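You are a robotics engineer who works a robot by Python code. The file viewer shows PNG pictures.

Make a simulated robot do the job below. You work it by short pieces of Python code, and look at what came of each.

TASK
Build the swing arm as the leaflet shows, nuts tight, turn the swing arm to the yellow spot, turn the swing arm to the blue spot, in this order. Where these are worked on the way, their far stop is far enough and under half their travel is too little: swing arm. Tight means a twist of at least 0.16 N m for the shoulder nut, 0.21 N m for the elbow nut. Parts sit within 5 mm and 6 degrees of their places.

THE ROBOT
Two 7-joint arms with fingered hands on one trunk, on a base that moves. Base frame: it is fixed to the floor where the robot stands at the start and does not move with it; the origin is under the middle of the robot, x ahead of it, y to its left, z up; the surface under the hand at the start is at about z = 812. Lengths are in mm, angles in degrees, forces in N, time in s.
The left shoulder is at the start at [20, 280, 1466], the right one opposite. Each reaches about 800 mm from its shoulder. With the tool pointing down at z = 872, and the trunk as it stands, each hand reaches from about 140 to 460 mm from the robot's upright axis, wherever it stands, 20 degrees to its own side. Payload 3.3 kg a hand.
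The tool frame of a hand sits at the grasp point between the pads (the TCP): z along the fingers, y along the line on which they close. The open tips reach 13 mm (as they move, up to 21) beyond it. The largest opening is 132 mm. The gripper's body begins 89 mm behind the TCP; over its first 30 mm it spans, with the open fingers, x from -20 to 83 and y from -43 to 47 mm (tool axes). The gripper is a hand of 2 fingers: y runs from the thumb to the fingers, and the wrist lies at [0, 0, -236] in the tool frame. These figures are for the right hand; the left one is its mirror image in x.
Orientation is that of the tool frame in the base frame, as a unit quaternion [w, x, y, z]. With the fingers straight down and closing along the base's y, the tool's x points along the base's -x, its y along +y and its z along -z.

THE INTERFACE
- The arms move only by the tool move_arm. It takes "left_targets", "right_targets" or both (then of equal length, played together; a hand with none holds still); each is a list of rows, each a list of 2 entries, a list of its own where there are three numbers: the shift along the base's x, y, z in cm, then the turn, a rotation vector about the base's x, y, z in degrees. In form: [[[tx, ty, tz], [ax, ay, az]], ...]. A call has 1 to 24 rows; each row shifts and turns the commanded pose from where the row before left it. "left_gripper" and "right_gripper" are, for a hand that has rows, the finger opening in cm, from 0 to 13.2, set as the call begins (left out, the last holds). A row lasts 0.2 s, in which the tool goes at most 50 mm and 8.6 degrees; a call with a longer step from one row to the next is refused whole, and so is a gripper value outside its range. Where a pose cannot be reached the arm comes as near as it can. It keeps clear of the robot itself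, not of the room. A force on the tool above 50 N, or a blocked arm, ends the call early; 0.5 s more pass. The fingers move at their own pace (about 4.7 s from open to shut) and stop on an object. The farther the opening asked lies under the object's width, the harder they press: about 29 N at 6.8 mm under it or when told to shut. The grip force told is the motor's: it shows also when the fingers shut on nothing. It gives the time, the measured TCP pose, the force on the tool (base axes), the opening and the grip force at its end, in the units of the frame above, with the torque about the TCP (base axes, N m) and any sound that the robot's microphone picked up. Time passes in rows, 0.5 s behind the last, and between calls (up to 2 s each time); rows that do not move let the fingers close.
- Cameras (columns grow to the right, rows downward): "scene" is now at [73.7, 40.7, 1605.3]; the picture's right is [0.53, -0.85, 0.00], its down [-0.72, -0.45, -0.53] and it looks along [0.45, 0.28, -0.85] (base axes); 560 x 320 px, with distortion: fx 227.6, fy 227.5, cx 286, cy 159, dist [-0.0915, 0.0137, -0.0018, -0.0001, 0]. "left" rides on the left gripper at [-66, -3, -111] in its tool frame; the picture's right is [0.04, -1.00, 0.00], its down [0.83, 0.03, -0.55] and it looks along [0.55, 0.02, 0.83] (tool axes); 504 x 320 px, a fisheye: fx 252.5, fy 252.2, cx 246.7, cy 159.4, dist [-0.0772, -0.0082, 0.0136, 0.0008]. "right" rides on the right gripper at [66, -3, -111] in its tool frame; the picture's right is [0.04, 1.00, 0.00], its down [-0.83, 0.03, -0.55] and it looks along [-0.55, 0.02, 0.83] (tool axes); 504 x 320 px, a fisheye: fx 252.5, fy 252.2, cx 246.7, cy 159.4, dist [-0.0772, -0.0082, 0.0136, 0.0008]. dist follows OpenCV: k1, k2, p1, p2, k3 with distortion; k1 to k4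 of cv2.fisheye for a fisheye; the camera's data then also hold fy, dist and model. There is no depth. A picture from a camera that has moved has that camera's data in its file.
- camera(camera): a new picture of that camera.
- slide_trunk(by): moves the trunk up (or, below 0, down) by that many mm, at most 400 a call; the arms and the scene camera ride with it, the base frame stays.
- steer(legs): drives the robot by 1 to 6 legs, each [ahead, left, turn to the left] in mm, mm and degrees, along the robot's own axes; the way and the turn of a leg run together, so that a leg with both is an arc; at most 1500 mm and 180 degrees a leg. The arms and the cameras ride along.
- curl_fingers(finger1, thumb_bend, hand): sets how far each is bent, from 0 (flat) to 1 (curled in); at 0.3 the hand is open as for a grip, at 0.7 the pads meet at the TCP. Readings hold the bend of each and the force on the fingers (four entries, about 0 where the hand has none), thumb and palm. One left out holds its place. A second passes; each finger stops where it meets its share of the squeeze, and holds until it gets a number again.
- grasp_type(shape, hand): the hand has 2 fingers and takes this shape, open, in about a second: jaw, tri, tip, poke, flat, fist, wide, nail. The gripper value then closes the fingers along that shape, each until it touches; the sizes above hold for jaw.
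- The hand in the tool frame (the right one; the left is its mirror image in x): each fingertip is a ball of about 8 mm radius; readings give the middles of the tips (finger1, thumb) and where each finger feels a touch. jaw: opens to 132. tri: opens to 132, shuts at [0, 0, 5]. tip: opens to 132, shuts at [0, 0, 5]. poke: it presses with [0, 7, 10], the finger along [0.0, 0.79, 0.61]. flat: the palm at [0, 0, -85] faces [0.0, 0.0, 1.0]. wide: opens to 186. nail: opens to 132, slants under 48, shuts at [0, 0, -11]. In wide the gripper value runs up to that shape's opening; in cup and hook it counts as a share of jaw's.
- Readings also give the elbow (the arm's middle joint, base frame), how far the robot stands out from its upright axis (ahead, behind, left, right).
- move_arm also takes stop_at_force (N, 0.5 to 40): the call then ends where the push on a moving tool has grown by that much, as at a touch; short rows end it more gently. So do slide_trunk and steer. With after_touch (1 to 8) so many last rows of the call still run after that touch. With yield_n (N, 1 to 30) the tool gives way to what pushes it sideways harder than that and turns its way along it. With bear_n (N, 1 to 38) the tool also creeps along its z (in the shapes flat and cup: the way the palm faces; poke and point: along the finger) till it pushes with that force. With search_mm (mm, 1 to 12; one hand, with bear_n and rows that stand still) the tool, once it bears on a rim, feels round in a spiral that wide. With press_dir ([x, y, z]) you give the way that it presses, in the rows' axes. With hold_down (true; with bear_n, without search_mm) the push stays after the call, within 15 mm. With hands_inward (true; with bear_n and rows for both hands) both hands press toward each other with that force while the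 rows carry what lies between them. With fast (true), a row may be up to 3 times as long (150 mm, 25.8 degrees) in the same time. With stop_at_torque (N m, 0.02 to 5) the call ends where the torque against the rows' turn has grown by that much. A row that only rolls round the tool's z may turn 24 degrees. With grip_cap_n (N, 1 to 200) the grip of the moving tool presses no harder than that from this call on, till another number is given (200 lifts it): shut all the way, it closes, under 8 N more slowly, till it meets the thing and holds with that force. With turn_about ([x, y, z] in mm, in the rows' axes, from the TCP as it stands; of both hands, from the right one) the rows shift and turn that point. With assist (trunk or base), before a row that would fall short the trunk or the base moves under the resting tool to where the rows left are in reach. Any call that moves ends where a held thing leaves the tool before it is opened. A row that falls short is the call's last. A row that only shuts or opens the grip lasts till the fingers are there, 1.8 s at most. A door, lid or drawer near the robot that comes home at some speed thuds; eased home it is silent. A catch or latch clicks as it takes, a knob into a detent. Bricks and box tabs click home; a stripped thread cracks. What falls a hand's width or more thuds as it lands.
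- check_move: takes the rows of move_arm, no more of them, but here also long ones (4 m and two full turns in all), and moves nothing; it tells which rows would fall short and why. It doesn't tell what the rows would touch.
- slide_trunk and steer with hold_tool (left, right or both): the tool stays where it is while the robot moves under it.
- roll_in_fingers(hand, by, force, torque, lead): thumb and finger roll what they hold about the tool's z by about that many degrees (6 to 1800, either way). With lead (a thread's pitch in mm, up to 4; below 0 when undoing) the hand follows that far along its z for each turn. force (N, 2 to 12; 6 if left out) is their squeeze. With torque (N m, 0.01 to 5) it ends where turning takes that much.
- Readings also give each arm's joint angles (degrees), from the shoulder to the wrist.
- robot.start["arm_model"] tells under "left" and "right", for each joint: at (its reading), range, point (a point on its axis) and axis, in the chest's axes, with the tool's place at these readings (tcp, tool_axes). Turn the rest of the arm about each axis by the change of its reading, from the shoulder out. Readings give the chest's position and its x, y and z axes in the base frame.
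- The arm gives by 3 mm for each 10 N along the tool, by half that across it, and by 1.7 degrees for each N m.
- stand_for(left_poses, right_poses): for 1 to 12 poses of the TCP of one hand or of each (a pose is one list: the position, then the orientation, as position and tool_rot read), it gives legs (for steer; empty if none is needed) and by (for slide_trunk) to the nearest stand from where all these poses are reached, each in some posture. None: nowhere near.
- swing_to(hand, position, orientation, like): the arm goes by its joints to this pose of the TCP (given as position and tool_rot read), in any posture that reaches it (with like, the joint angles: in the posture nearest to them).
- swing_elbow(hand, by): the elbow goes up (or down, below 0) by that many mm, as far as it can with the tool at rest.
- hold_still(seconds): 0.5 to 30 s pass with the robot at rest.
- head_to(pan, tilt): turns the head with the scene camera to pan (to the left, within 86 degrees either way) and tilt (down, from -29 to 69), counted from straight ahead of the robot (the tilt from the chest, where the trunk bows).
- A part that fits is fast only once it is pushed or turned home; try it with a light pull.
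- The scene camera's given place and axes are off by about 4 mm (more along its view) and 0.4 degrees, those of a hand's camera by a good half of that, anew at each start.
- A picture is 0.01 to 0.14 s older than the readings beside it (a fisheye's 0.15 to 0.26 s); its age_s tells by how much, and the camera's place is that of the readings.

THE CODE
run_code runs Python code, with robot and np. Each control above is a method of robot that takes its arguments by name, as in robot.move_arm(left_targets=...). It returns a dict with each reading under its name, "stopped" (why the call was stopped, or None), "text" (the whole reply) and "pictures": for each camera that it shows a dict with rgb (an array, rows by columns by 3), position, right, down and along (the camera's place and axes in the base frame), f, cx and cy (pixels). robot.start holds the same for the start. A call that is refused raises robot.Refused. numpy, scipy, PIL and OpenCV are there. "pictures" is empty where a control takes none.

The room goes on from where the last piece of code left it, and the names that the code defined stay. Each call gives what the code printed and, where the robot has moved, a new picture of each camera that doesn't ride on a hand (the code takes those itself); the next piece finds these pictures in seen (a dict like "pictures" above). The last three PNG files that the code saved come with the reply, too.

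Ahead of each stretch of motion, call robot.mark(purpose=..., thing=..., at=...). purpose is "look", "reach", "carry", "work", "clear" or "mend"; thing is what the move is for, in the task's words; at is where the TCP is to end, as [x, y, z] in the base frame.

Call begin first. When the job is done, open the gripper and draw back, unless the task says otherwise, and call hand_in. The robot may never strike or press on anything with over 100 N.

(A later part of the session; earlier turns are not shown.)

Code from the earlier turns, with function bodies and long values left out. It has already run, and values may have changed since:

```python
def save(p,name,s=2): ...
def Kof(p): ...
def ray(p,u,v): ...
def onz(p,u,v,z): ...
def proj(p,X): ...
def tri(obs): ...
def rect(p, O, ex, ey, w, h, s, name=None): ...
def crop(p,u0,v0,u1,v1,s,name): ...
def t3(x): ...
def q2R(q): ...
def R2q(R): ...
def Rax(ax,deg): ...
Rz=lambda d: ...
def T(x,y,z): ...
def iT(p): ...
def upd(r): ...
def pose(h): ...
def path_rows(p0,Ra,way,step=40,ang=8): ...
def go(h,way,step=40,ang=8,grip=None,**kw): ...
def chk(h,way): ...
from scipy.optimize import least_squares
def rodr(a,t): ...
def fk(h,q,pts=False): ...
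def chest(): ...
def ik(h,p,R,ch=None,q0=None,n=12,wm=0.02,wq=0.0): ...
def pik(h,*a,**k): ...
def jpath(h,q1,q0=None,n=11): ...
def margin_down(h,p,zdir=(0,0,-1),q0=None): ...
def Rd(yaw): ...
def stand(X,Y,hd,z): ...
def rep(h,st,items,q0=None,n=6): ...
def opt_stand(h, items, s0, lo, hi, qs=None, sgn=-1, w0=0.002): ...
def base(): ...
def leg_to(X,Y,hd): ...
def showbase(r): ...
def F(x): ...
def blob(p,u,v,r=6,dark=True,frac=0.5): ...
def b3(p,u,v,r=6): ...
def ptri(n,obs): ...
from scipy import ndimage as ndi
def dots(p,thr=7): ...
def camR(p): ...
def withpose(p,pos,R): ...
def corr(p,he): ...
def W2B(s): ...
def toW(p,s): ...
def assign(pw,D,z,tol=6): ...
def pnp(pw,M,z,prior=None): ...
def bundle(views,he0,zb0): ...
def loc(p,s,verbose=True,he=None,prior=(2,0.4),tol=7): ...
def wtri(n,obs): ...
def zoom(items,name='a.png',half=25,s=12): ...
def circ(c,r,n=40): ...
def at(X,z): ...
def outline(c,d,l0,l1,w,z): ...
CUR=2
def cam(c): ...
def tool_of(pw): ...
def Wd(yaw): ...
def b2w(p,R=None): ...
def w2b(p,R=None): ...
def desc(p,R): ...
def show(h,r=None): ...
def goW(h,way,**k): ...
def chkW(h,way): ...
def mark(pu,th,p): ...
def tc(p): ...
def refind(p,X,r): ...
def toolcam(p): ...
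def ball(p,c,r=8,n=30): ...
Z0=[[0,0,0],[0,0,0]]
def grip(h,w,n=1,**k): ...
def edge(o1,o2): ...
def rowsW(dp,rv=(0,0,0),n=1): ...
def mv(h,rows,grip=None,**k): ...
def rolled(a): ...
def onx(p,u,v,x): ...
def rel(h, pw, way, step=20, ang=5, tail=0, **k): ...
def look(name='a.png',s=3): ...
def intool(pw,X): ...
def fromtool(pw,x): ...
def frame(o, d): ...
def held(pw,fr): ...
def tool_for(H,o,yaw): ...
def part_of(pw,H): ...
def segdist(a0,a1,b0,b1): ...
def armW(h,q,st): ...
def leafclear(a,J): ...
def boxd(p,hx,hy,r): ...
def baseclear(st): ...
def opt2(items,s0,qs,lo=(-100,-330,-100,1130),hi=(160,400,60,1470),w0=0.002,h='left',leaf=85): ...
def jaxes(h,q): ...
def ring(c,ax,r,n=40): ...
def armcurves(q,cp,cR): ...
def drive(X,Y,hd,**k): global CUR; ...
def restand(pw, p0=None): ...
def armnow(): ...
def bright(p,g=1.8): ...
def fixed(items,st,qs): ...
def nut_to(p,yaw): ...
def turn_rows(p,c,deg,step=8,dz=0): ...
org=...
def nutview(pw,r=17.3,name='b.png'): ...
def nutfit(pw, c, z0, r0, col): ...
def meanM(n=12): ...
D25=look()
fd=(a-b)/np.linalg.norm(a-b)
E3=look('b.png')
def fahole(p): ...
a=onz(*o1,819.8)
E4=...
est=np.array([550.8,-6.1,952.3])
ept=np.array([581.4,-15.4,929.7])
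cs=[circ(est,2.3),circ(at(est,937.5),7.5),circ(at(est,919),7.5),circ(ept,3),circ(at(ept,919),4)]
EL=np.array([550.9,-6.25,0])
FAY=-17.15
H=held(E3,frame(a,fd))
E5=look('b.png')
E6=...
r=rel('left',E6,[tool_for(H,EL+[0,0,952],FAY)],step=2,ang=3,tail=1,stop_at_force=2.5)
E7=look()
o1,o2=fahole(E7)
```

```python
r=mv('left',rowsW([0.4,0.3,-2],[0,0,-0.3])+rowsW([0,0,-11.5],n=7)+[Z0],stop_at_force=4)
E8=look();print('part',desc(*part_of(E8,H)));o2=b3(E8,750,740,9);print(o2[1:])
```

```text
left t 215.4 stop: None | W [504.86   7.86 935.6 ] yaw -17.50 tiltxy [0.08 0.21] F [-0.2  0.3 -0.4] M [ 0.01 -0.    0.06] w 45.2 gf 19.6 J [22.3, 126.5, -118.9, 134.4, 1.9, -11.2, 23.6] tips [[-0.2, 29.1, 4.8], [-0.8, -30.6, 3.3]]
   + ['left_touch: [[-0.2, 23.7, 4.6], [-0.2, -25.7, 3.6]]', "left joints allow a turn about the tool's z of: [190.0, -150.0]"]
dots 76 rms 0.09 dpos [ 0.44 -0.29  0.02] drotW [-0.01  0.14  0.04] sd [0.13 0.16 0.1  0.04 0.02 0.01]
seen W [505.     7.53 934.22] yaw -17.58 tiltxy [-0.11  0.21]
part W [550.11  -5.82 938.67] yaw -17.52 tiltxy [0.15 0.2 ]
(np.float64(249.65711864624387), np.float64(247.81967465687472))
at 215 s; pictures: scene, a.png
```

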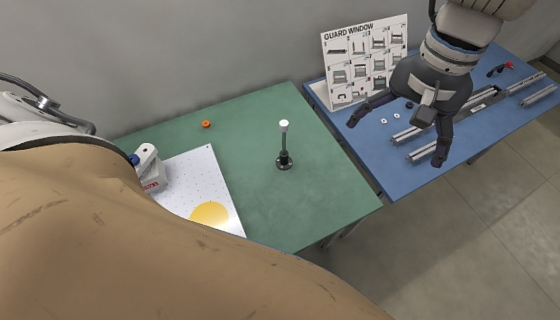

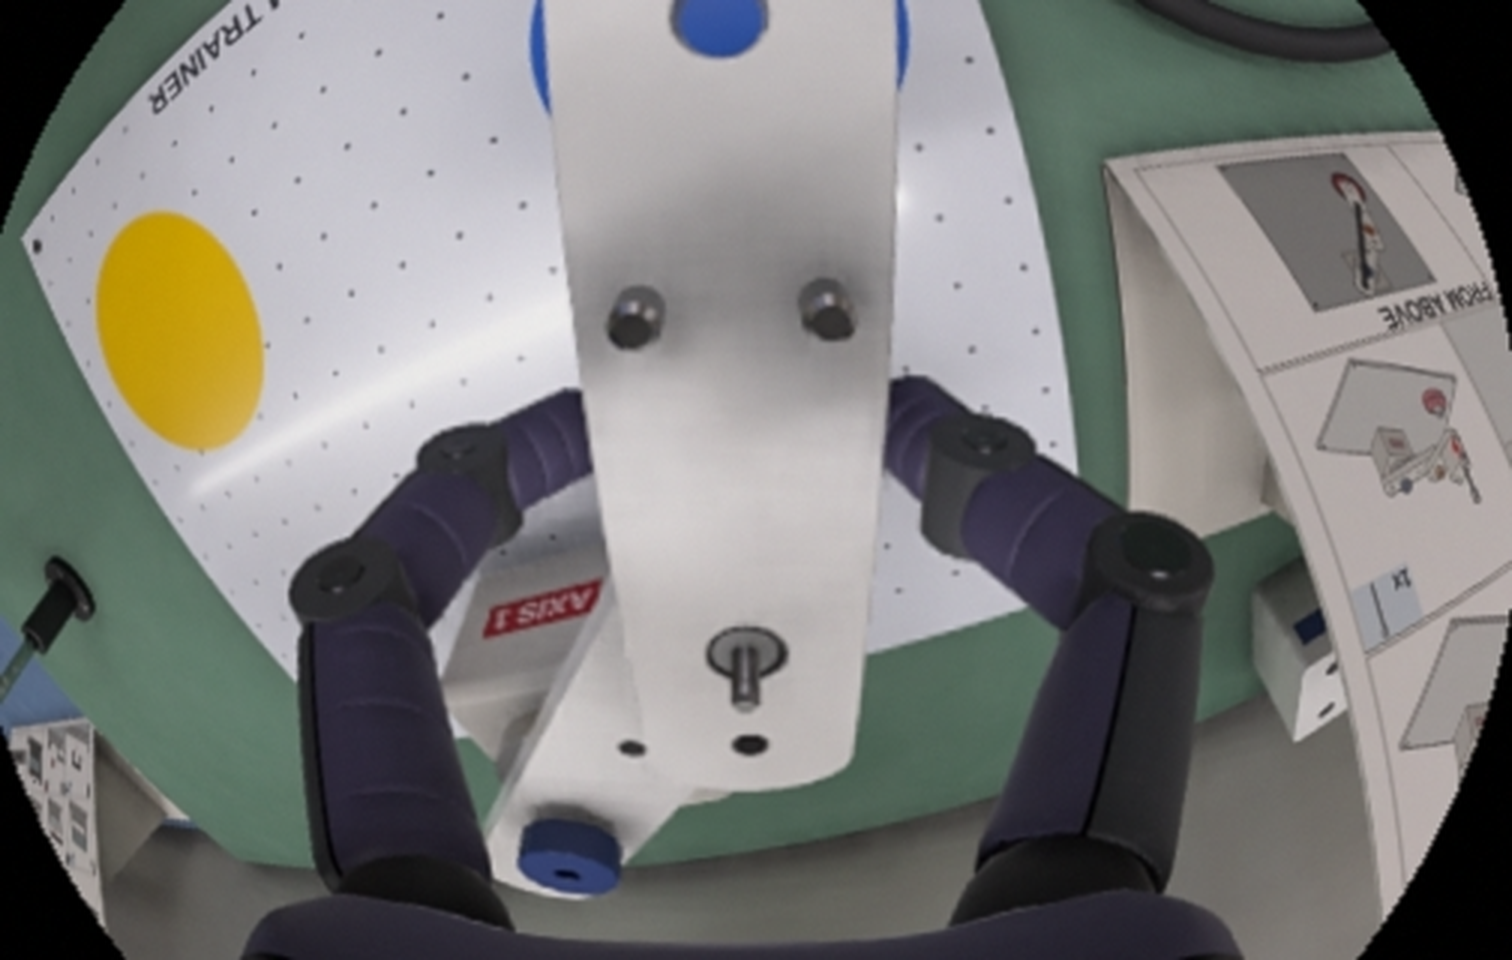

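```python
mark('clear','forearm',[510,3,975])
r=mv('left',[Z0]*2,grip=6.0)
E9=look();o2=b3(E9,750,744,9);print(o2[1:])
for z in (939,940,941): print(z,onz(*o2,z))
cs=[circ(EL+[0,0,938.9],8),circ(EL+[0,0,952.3],2.3),circ([581.5,-15.7,938.9],4.3)]
zoom([(E9,248,230,cs),(E9,248,230)],'b.png',half=28,s=13)
```

```text
left t 216.6 stop: None | W [505.34   7.98 935.2 ] yaw -17.50 tiltxy [-0.03  0.25] F [-0.09  0.8  -0.4 ] M [ 0.04  0.01 -0.01] w 60.0 gf 0.0 J [22.2, 126.4, -118.7, 134.2, 1.8, -11.0, 23.8] tips [[1.0, 37.4, 5.2], [0.0, -39.1, 3.7]]
   + ['left_mean force: [0.12, -0.1, 0.15]', 'right_mean force: [0.06, -0.12, -0.05]', "left joints allow a turn about the tool's z of: [190.0, -150.0]"]
dots 80 rms 0.09 dpos [ 0.03 -0.75 -0.11] drotW [0.01 0.12 0.08] sd [0.12 0.16 0.09 0.03 0.02 0.01]
seen W [505.05   7.27 933.66] yaw -17.53 tiltxy [-0.13  0.23]
(np.float64(249.76671626522833), np.float64(250.27177299358323))
939 [583.87 -16.91 939.  ]
940 [582.54 -16.47 940.  ]
941 [581.22 -16.02 941.  ]
at 217 s; pictures: scene, a.png, b.png
```

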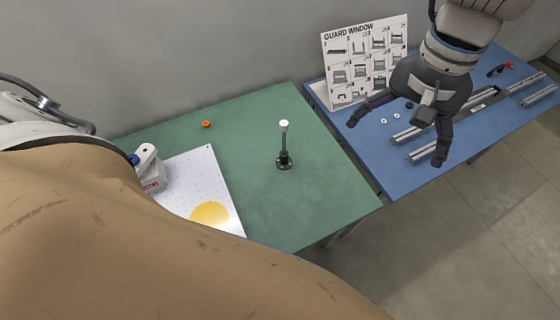

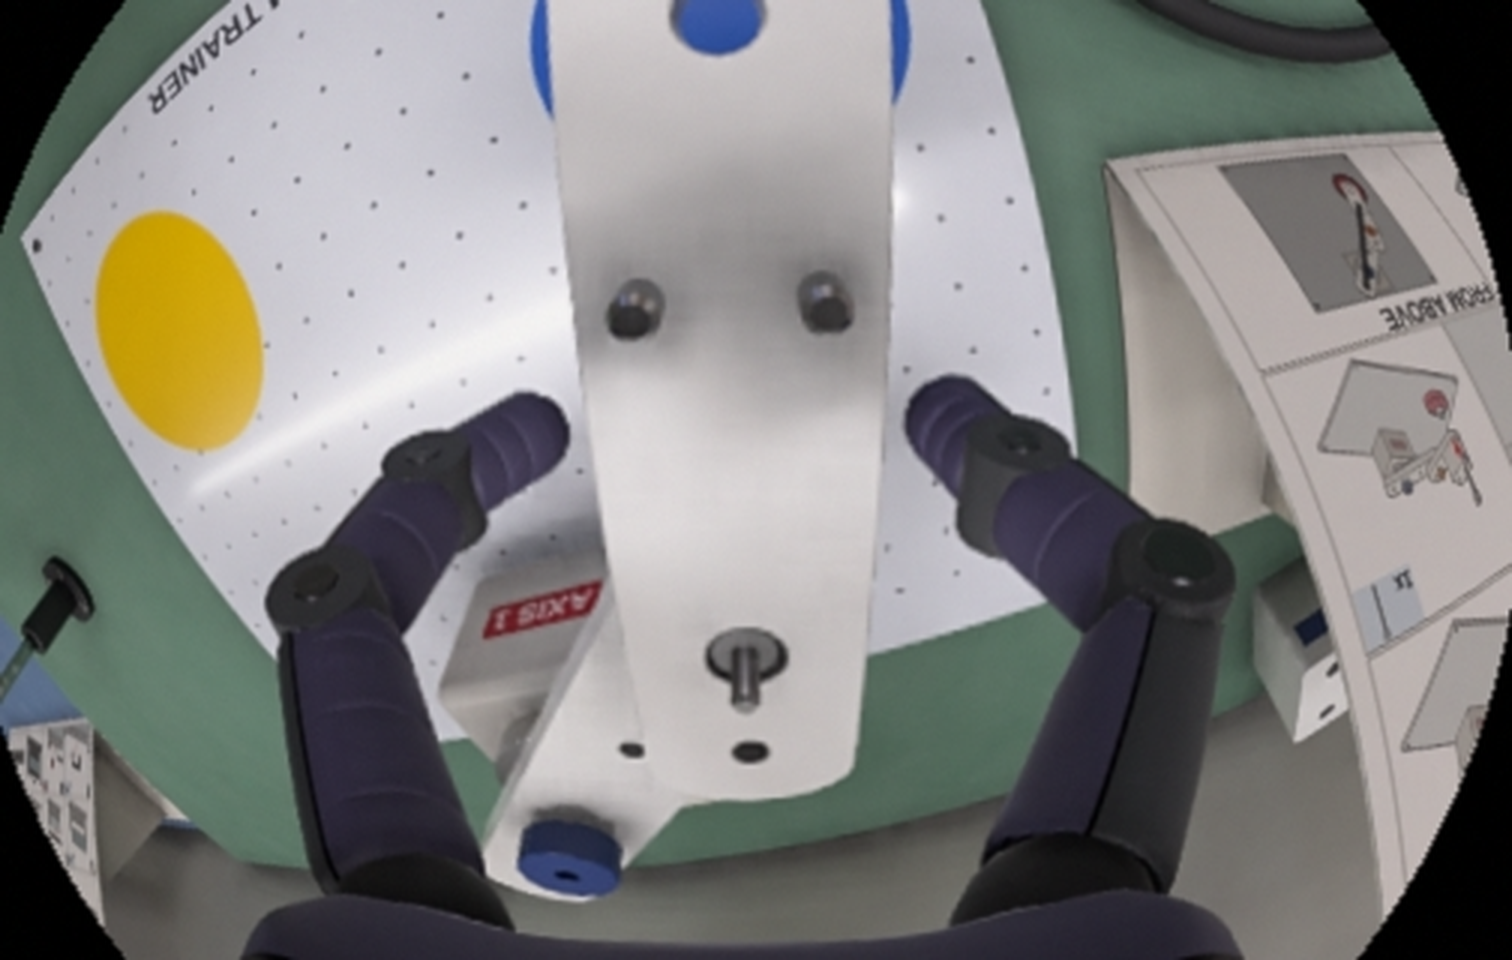

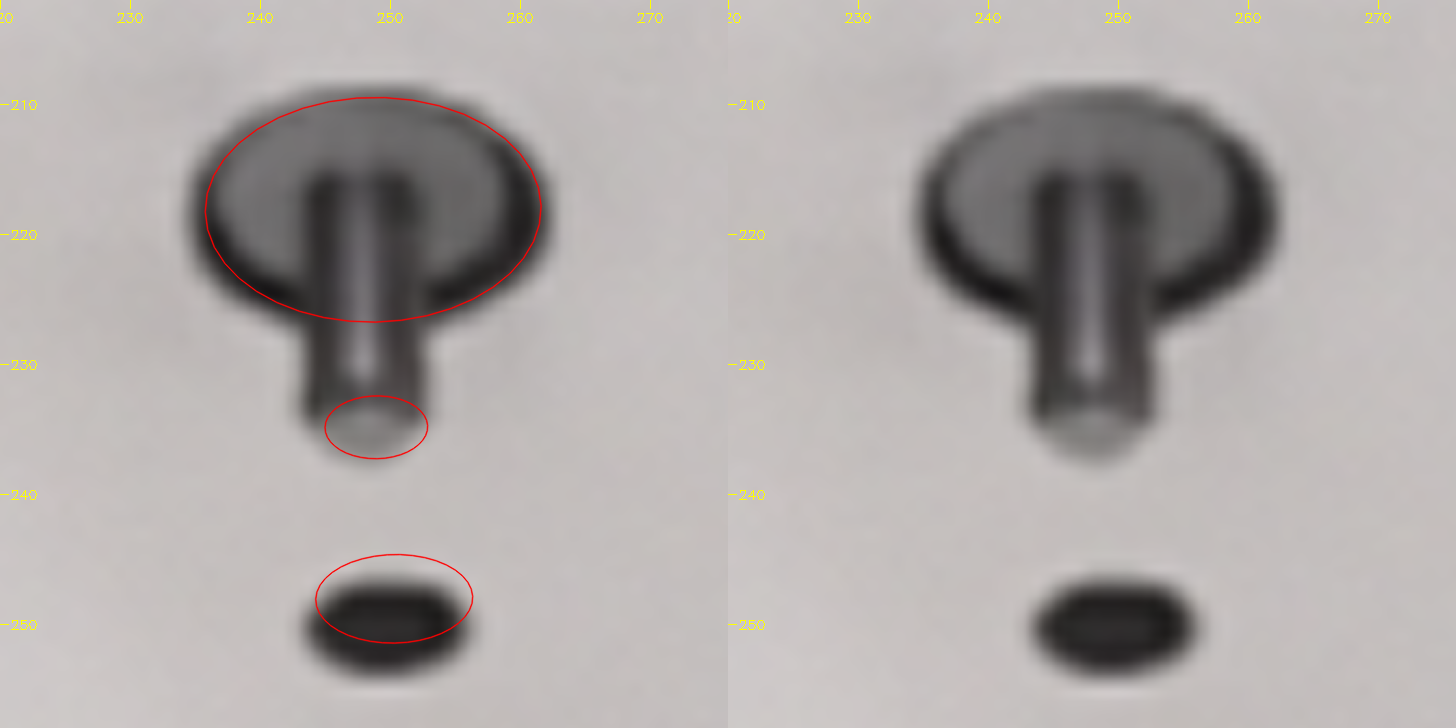

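```python
EL=np.array([550.9,-6.5,0]);restand(E9)
w=[([507,6,968],Wd(-17.5)),([540,-35,982],Wd(-20)),([690,-210,975],Wd(-30)),([775,-305,900],Wd(-35)),(at(org,850),Wd(-35))]
r=chkW('left',w+[(at(org,813),Wd(-35))])
r=goW('left',w[:1],step=20)
mark('reach','elbow nut',at(org,814.5))
r=goW('left',w[1:],step=30,ang=6,grip=4.4);r=mv('left',[Z0]);armnow()
F1=look();o=refind(F1,org,7);print(o[1:],onz(*o,818.85))
```

```text
ST 4 [ 0.68 -2.99  0.23]
every row is in reach
left fingertips at the last pose, as now bent (base frame): [[847.0, -28.0, 807.0], [863.0, 47.0, 808.0]]
left t 217.5 stop: None | W [507.51   7.2  969.3 ] yaw -17.53 tiltxy [-0.03  0.25] F [-0.08  0.58  0.  ] M [-0.04  0.04  0.02] w 60.0 gf 0.1 J [18.3, 134.1, -114.0, 137.5, -0.3, -6.3, 24.3] tips [[1.0, 37.4, 5.2], [0.0, -39.1, 3.7]]
   + ["left joints allow a turn about the tool's z of: [190.0, -140.0]"]
left t 222.2 stop: None | W [ 791.95 -326.18  850.5 ] yaw -35.09 tiltxy [-0.17 -0.3 ] F [-0.21 -0.24  0.3 ] M [ 0.01  0.02 -0.01] w 43.7 gf 0.1 J [64.1, 49.4, -73.1, 29.1, -73.3, -4.6, -0.3] tips [[0.0, 29.6, 5.1], [0.5, -30.3, 4.1]]
   + ["left joints allow a turn about the tool's z of: [210.0, -190.0]"]
left t 222.7 stop: None | W [ 791.56 -325.03  850.2 ] yaw -34.97 tiltxy [ 0.19 -0.37] F [-0.05 -1.39  0.4 ] M [ 0.    0.   -0.04] w 43.7 gf 0.1 J [63.9, 49.4, -73.1, 29.4, -73.0, -4.8, -0.1] tips [[0.0, 29.6, 5.1], [0.5, -30.3, 4.1]]
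   + ['left_mean force: [-0.12, -0.13, -0.19]', 'right_mean force: [0.29, -0.1, 0.04]', "left joints allow a turn about the tool's z of: [210.0, -190.0]"]
shoulder [ 349. -172. 1304.] elbow [ 622. -228. 1218.] j5 [ 791. -318. 1159.] j6 [ 788. -323. 1089.] leaf [397. 397. 479. 479.]
few dots 0
seen W [ 790.42 -326.73  848.74] yaw -35.23 tiltxy [-0.02 -0.35]
(np.float64(247.13527565234452), np.float64(117.05257994898957)) [ 788.25 -323.1   818.85]
at 223 s; pictures: scene, a.png
```

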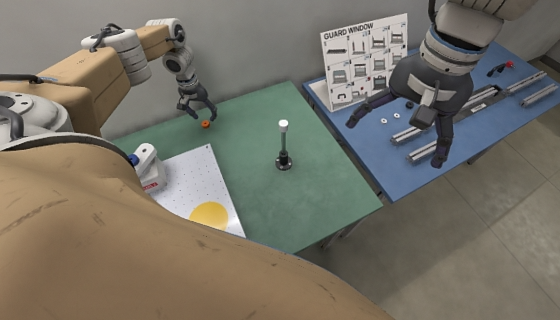

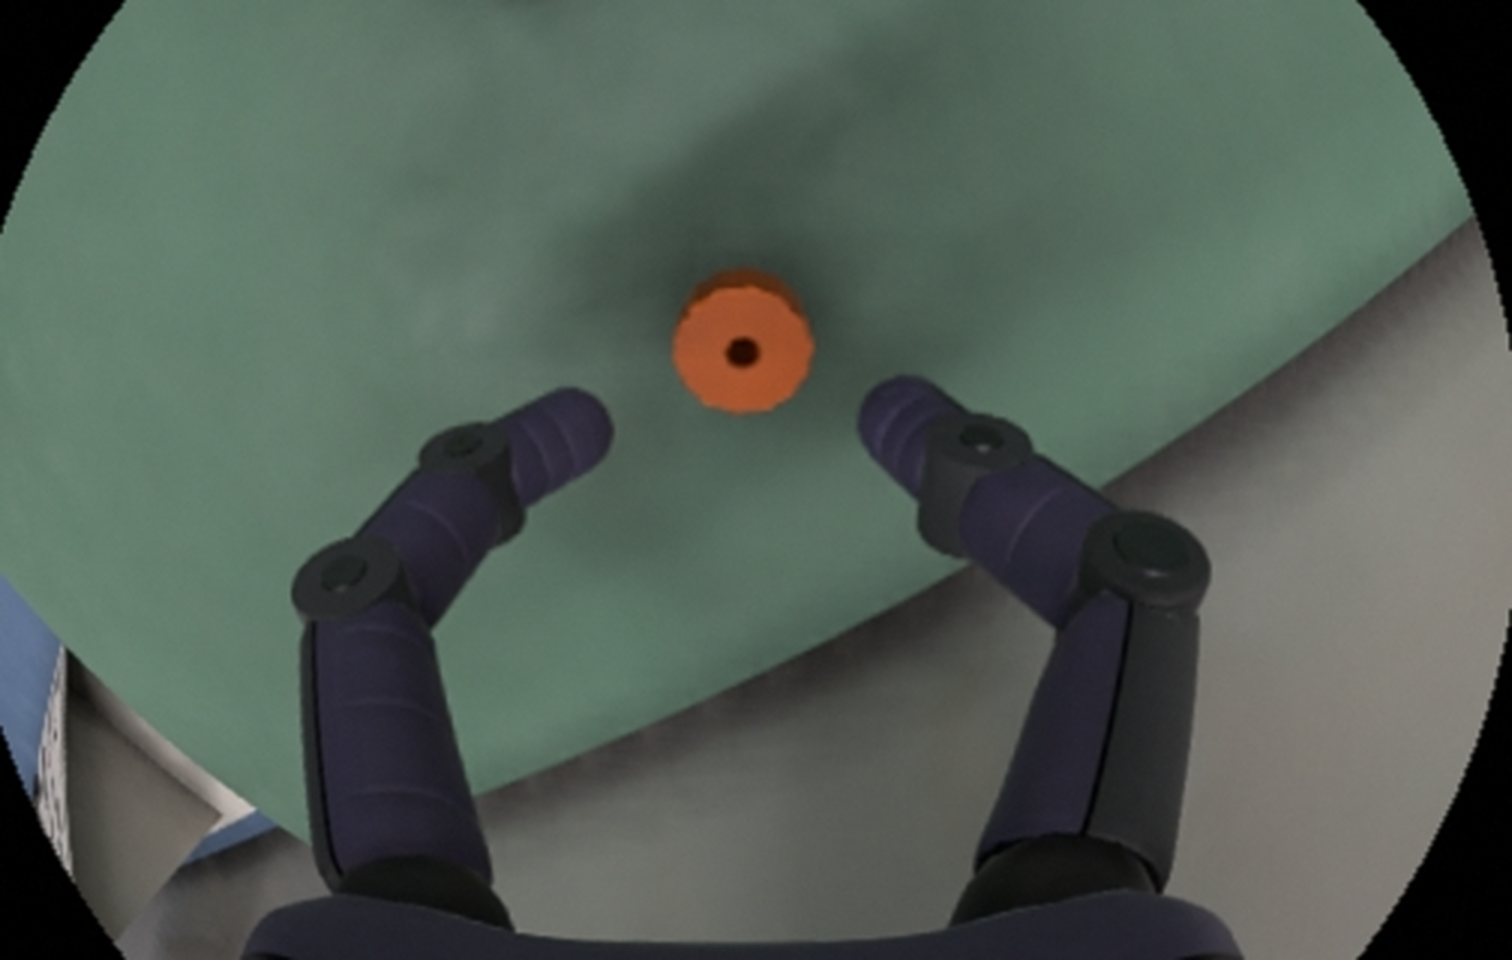

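```python
c=onz(*o,818.85)
r=rel('left',F1,[(at(c,820),Wd(-35))],step=8)
r=mv('left',rowsW([0,0,-9],n=6),stop_at_force=2.5)
F2=look();o=refind(F2,fromtool(F2,[0,0,-4.8]),8);print(o[1:],onz(toolcam(F2),*o[1:],-4.8))
```

```text
left t 224.1 stop: None | W [ 789.78 -320.04  819.9 ] yaw -34.63 tiltxy [0.06 0.1 ] F [0.41 0.7  0.4 ] M [ 0.01  0.01 -0.01] w 43.7 gf 0.1 J [62.9, 42.3, -80.7, 15.4, -67.8, 3.6, -4.0] tips [[0.0, 29.6, 5.1], [0.5, -30.3, 4.1]]
   + ["left joints allow a turn about the tool's z of: [210.0, -170.0]"]
left t 225.6 stop: stopped in row 5 (left hand): the force on the tool changed by as much as was asked; the commanded pose now lies on the row's line, as far along as the tool got | W [ 790.53 -318.51  813.9 ] yaw -34.63 tiltxy [-0.1   0.06] F [-0.14  0.17 -0.3 ] M [-0.02  0.02  0.04] w 44.5 gf 0.2 J [63.9, 41.0, -91.2, 15.1, -65.3, 12.1, 0.8] tips [[0.0, 29.6, 5.1], [0.5, -30.3, 4.1]]
   + ['left_touch: [[1.3, 30.0, 15.0], -]', "left joints allow a turn about the tool's z of: [210.0, -170.0]", "stopped in row 5 (left hand): the force on the tool changed by as much as was asked; the commanded pose now lies on the row's line, as far along as the tool got"]
few dots 0
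seen W [ 789.65 -320.04  814.87] yaw -34.64 tiltxy [0.07 0.  ]
(np.float64(239.81378854261385), np.float64(154.33757129866913)) [ 0.93  2.11 -4.8 ]
at 226 s; pictures: scene, a.png
```

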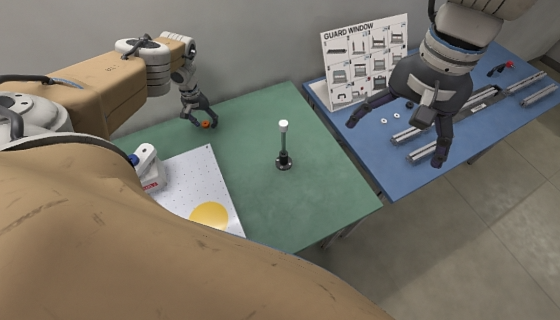

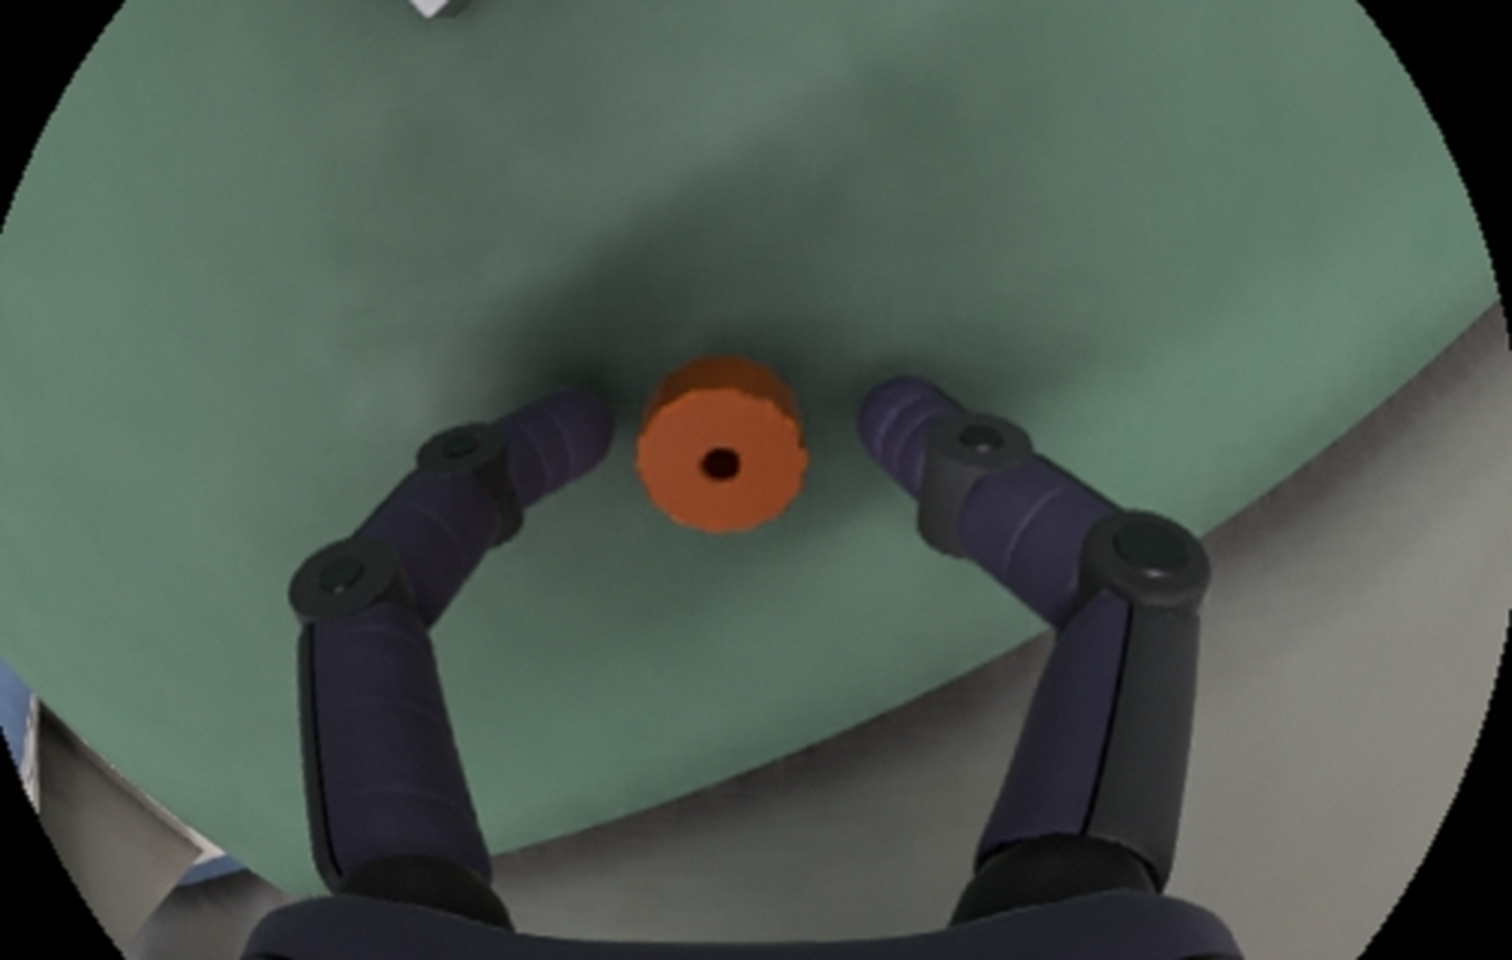

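```python
def rimfit(p,z0,r0,c0):
    # far half of the top rim: centre x,y and radius at height z0 (tool frame)
    pt=toolcam(p); im=p['rgb'].astype(np.float32); pts=[]
    for a in np.radians(np.r_[-110:111:3]):
        rr=np.linspace(r0-2.5,r0+2.5,41); q=proj(pt,np.c_[c0[0]+rr*np.cos(a),c0[1]+rr*np.sin(a),0*rr+z0])
        v=np.stack([ndi.map_coordinates(im[...,k],[q[:,1],q[:,0]],order=1) for k in range(3)],1); s=v[:,0]-v[:,1]; pts.append(onz(pt,*q[np.argmin(np.gradient(ndi.gaussian_filter1d(s,2.5)))],z0)[:2])
    pts=np.array(pts); return least_squares(lambda x:np.linalg.norm(pts-x[:2],axis=1)-x[2],[c0[0],c0[1],r0],loss='soft_l1',f_scale=0.3).x
def onut(p):
    o=refind(toolcam(p),[0,0.5,-4.8],9); c=onz(*o,-4.8); print('hole px',np.round(o[1:],2),c,'rim',rimfit(p,-4.8,14,c)); return o
onut(F2)
_,R_=tool_of(F2)
r=mv('left',rowsW(R_@[0.7,2.3,-0.4],n=2))
r=mv('left',[Z0]*3,grip=2.0,grip_cap_n=8)
F3=look('b.png');onut(F3)
mark('carry','elbow nut',EL+[0,0,962])
w=[([787,-318,850],Wd(-35)),([765,-295,910],Wd(-35)),([690,-210,975],Wd(-30)),([585,-50,985],Wd(-20)),(EL+[0,0,978],Wd(-17))]
r=goW('left',w,step=22,ang=6);r=mv('left',[Z0]);armnow()
F4=look();onut(F4)
```

```text
hole px [239.81 154.35] [ 0.94  2.12 -4.8 ] rim [ 0.96  2.06 14.24]
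left t 226.6 stop: None | W [ 789.17 -322.49  814.3 ] yaw -34.63 tiltxy [-0.05  0.16] F [0.86 1.26 1.8 ] M [-0.01  0.02 -0.02] w 44.2 gf 0.0 J [64.1, 40.6, -91.8, 15.1, -65.2, 12.4, 1.4] tips [[0.0, 29.6, 5.1], [0.5, -30.3, 4.1]]
   + ['left_touch: [[0.9, 30.0, 13.9], -]', "left joints allow a turn about the tool's z of: [220.0, -170.0]"]
left t 228.2 stop: None | W [ 789.17 -322.49  814.2 ] yaw -34.63 tiltxy [-0.05  0.16] F [-0.16  0.39 -0.5 ] M [-0.03  0.01 -0.01] w 26.0 gf 7.7 J [64.1, 40.6, -91.8, 15.1, -65.2, 12.3, 1.4] tips [[0.1, 19.3, 4.8], [-0.7, -20.7, 3.8]]
   + ['left_mean force: [-0.33, 0.09, 0.57]', 'left_touch: [[-1.2, 13.0, 5.2], [0.4, -15.1, 4.1]]', 'right_mean force: [0.07, 0.09, 0.0]', "left joints allow a turn about the tool's z of: [220.0, -170.0]"]
few dots 0
seen W [ 788.32 -322.6   814.5 ] yaw -34.59 tiltxy [0.01 0.17]
hole px [246.1  153.32] [ 0.44 -1.07 -4.8 ] rim [ 0.38 -1.24 14.17]
left t 233.4 stop: None | W [550.47  -7.04 978.2 ] yaw -16.85 tiltxy [ 0.03 -0.25] F [ 0.27  0.64 -0.3 ] M [ 0.01 -0.01  0.01] w 26.0 gf 8.0 J [61.7, 142.0, -100.0, 133.0, -54.2, -1.4, 29.8] tips [[0.1, 19.3, 4.8], [-0.7, -20.7, 3.8]]
   + ['left_touch: [[-0.9, 13.4, 5.1], [0.3, -15.0, 3.5]]', "left joints allow a turn about the tool's z of: [200.0, -140.0]"]
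left t 233.6 stop: None | W [550.83  -7.2  978.3 ] yaw -16.85 tiltxy [ 0.03 -0.25] F [-0.05  0.13 -0.7 ] M [-0.02  0.01  0.  ] w 26.0 gf 8.6 J [61.7, 141.9, -99.9, 133.0, -54.2, -1.4, 29.9] tips [[0.1, 19.3, 4.8], [-0.7, -20.7, 3.8]]
   + ['left_mean force: [-0.45, 0.5, 0.17]', 'left_touch: [[-0.3, 13.2, 5.4], [0.7, -15.0, 4.4]]', 'right_mean force: [0.71, 0.02, 0.25]', "left joints allow a turn about the tool's z of: [200.0, -140.0]"]
shoulder [ 346. -169. 1305.] elbow [ 418.   98. 1402.] j5 [ 547.   -3. 1287.] j6 [ 546.   -4. 1216.] leaf [415. 284. 235. 182.]
dots 101 rms 0.10 dpos [ 0.57  0.9  -0.92] drotW [-0.09  0.08  0.13] sd [0.15 0.17 0.1  0.03 0.02 0.01]
seen W [550.15  -7.   976.82] yaw -16.92 tiltxy [-0.06 -0.25]
hole px [246.23 153.47] [ 0.53 -1.14 -4.8 ] rim [ 0.17 -1.24 14.15]
at 234 s; pictures: scene, b.png, a.png
```

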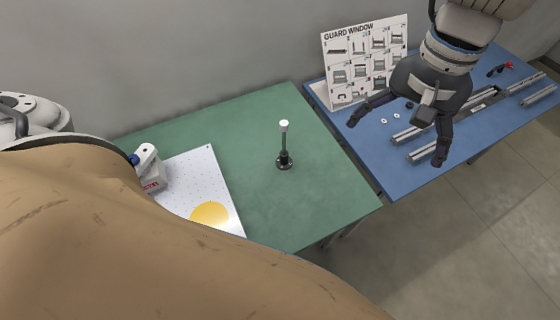

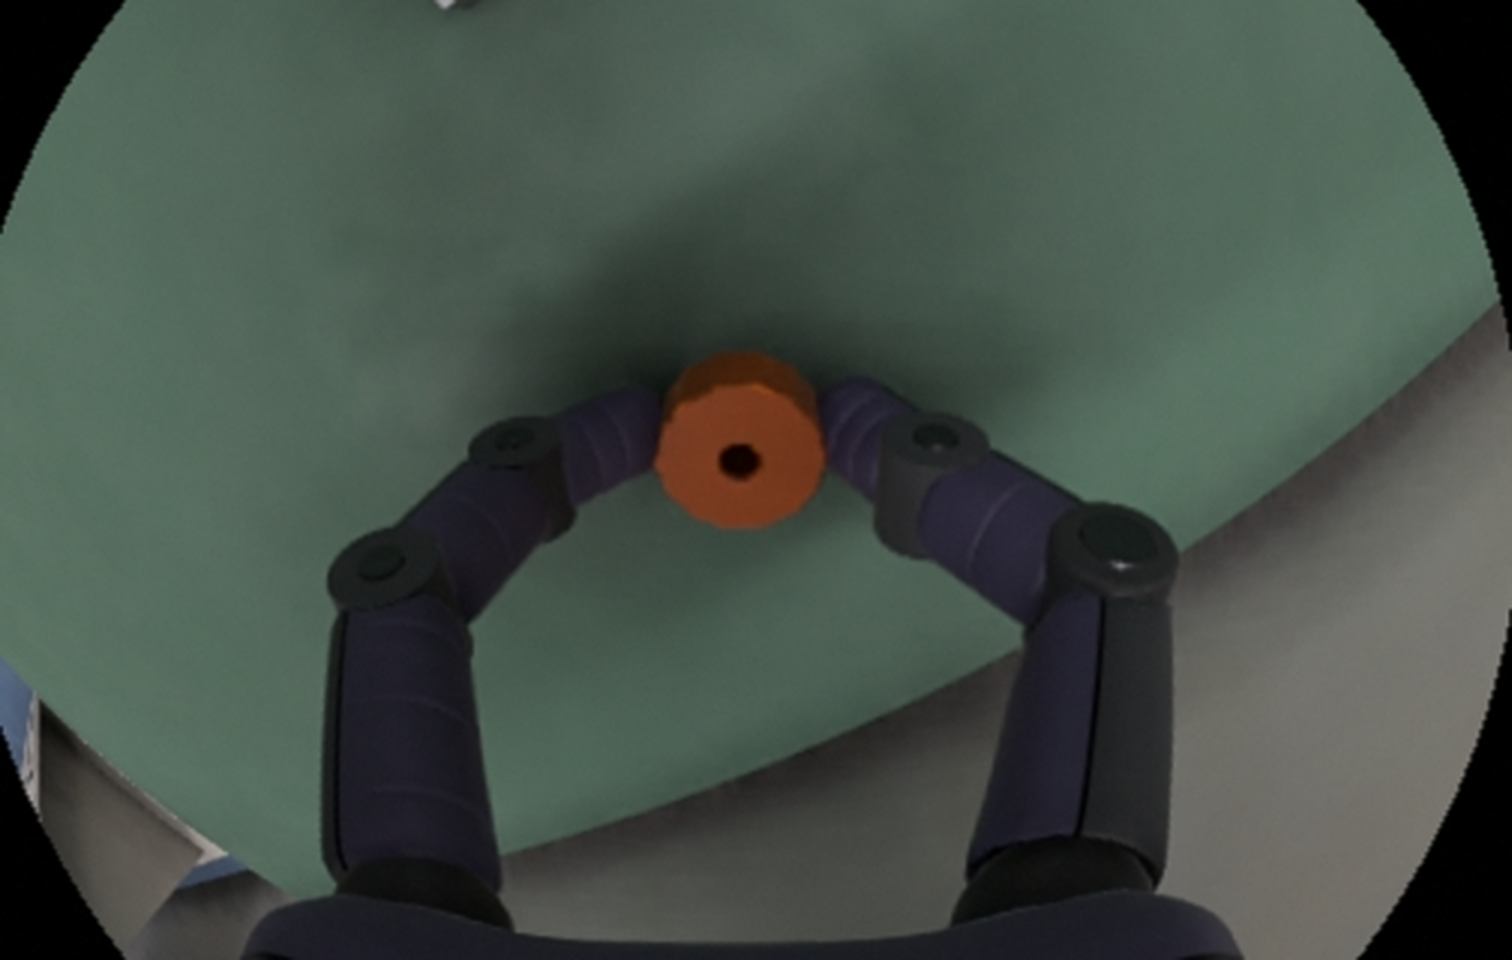

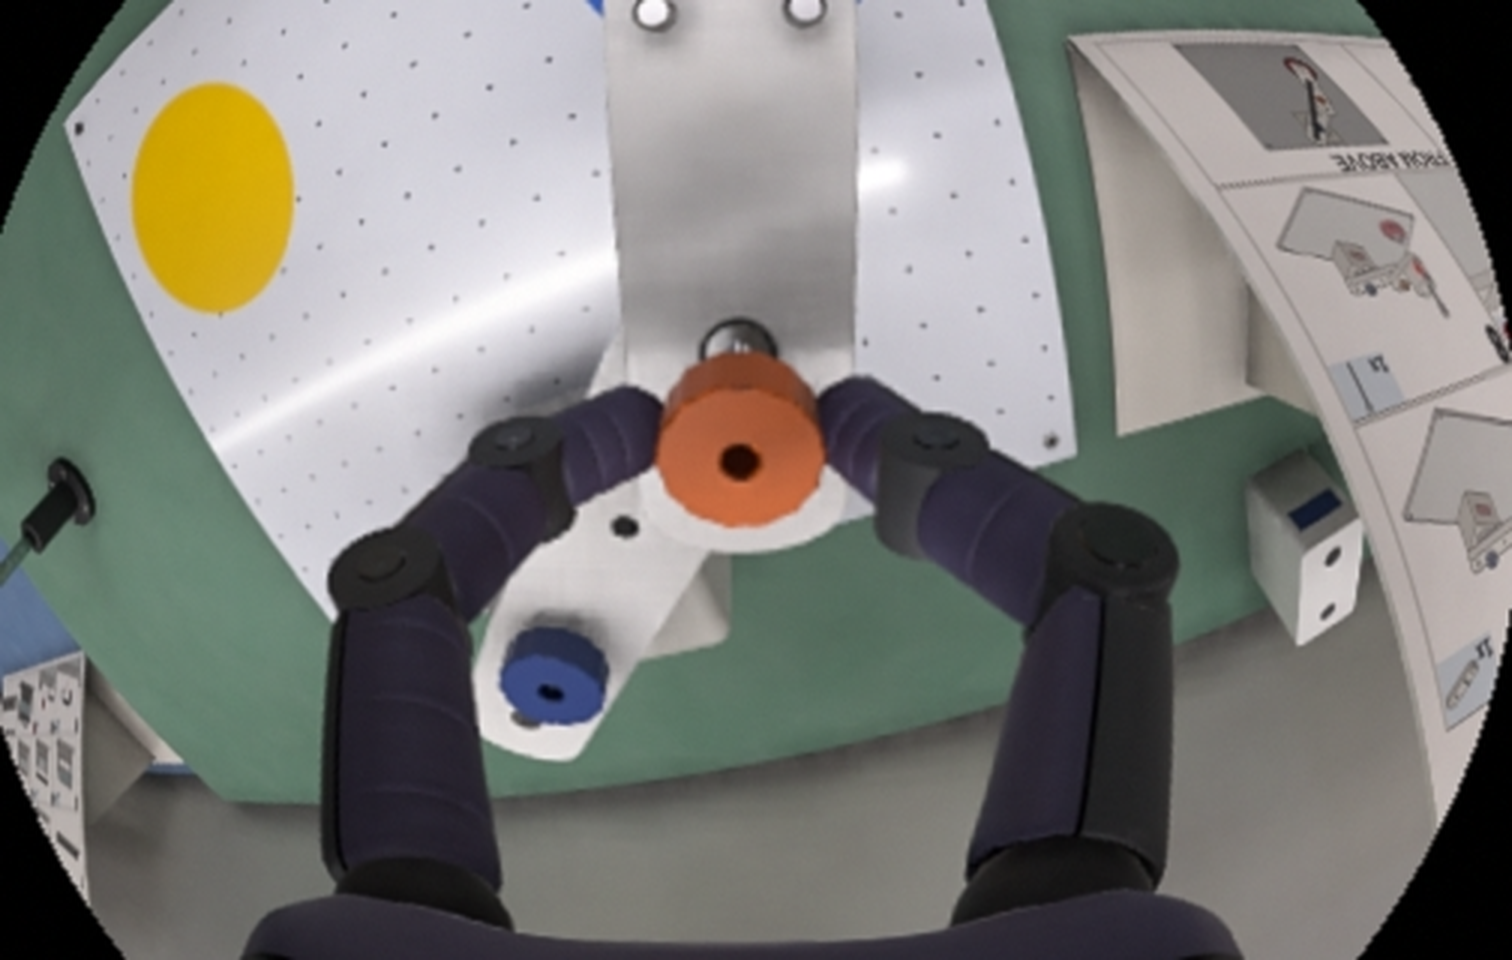

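```python
NUT=np.array([0.35,-1.15,14.0]);print('nut bottom',fromtool(F4,NUT))
zoom([(F4,246,115,[circ(EL+[0,0,939.3],8),circ(EL+[0,0,938],3)]),(F4,246,115)],'b.png',half=18,s=16)
r=rel('left',F4,[nut_to(EL+[0,0,954.8],-17)],step=3,tail=2)
F5=look();print('nut bottom',fromtool(F5,NUT))
```

```text
nut bottom [550.81  -6.07 962.81]
left t 234.7 stop: None | W [547.99  -6.21 970.9 ] yaw -16.96 tiltxy [0.16 0.43] F [0.64 0.49 0.6 ] M [0.02 0.01 0.03] w 26.0 gf 7.9 J [62.2, 141.2, -101.7, 133.1, -53.7, -3.4, 30.0] tips [[0.1, 19.3, 4.8], [-0.7, -20.7, 3.8]]
   + ['left_mean force: [0.36, -0.24, 0.2]', 'left_touch: [[-0.8, 13.1, 5.2], [0.7, -15.1, 4.1]]', 'right_mean force: [-0.02, 0.18, -0.25]', "left joints allow a turn about the tool's z of: [200.0, -140.0]"]
dots 103 rms 0.10 dpos [-0.38  1.75 -1.5 ] drotW [-0.01  0.28  0.04] sd [0.14 0.17 0.1  0.03 0.02 0.01]
seen W [547.97  -6.18 970.04] yaw -16.90 tiltxy [0.04 0.3 ]
nut bottom [548.65  -5.11 956.04]
at 235 s; pictures: scene, b.png, a.png
```

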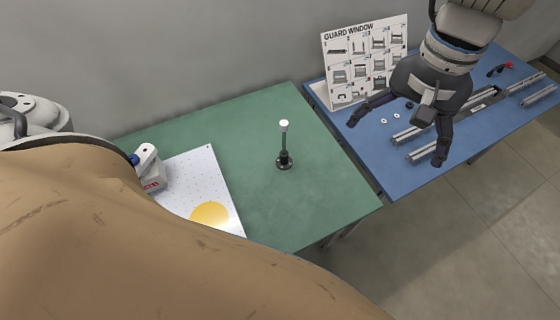

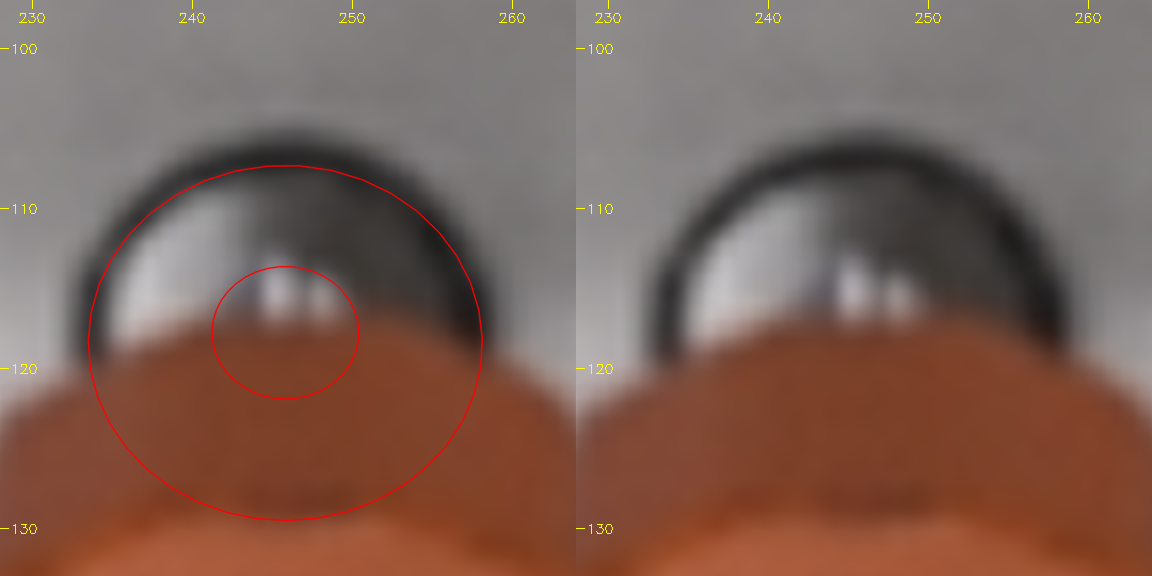

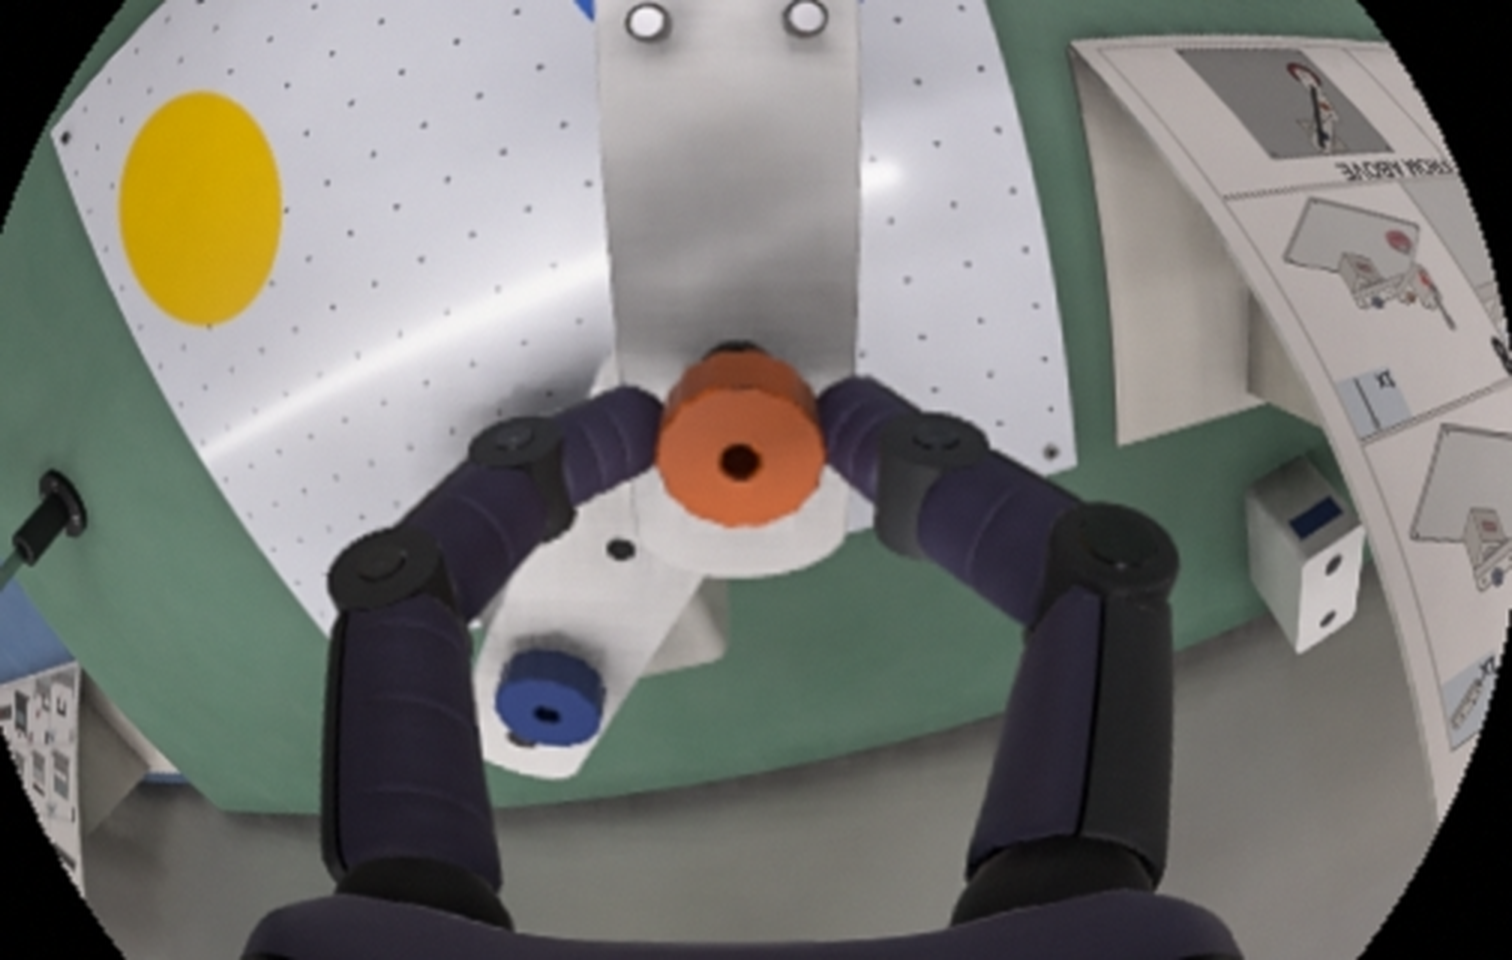

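```python
EL=np.array([550.8,-6.45,0])
def servo(pw,fpt,target,zs,gain=0.85,tol=0.45):
    for z in zs:
        e=np.array([target[0],target[1],z])-fpt(pw); e[:2]*=gain; e[2]=min(e[2],0)
        r=upd(robot.move_arm(left_targets=rowsW(e,n=2)+[Z0])); p=cam('left'); pw=loc(p,CUR,False); print('  ->',fpt(pw),'F',r['left_contact_force'])
        if np.linalg.norm((fpt(pw)-target)[:2])<tol: break
    save(pw,'a.png',3); return pw
F6=servo(F5,lambda p:fromtool(p,NUT),EL,[954.3,953.6,953.3])
```

```text
-> [549.7   -6.28 954.68] F [0.2, 0.4, -0.5]
  -> [550.38  -6.55 953.77] F [0.3, -0.3, -1.3]
at 236 s; pictures: scene, a.png
```

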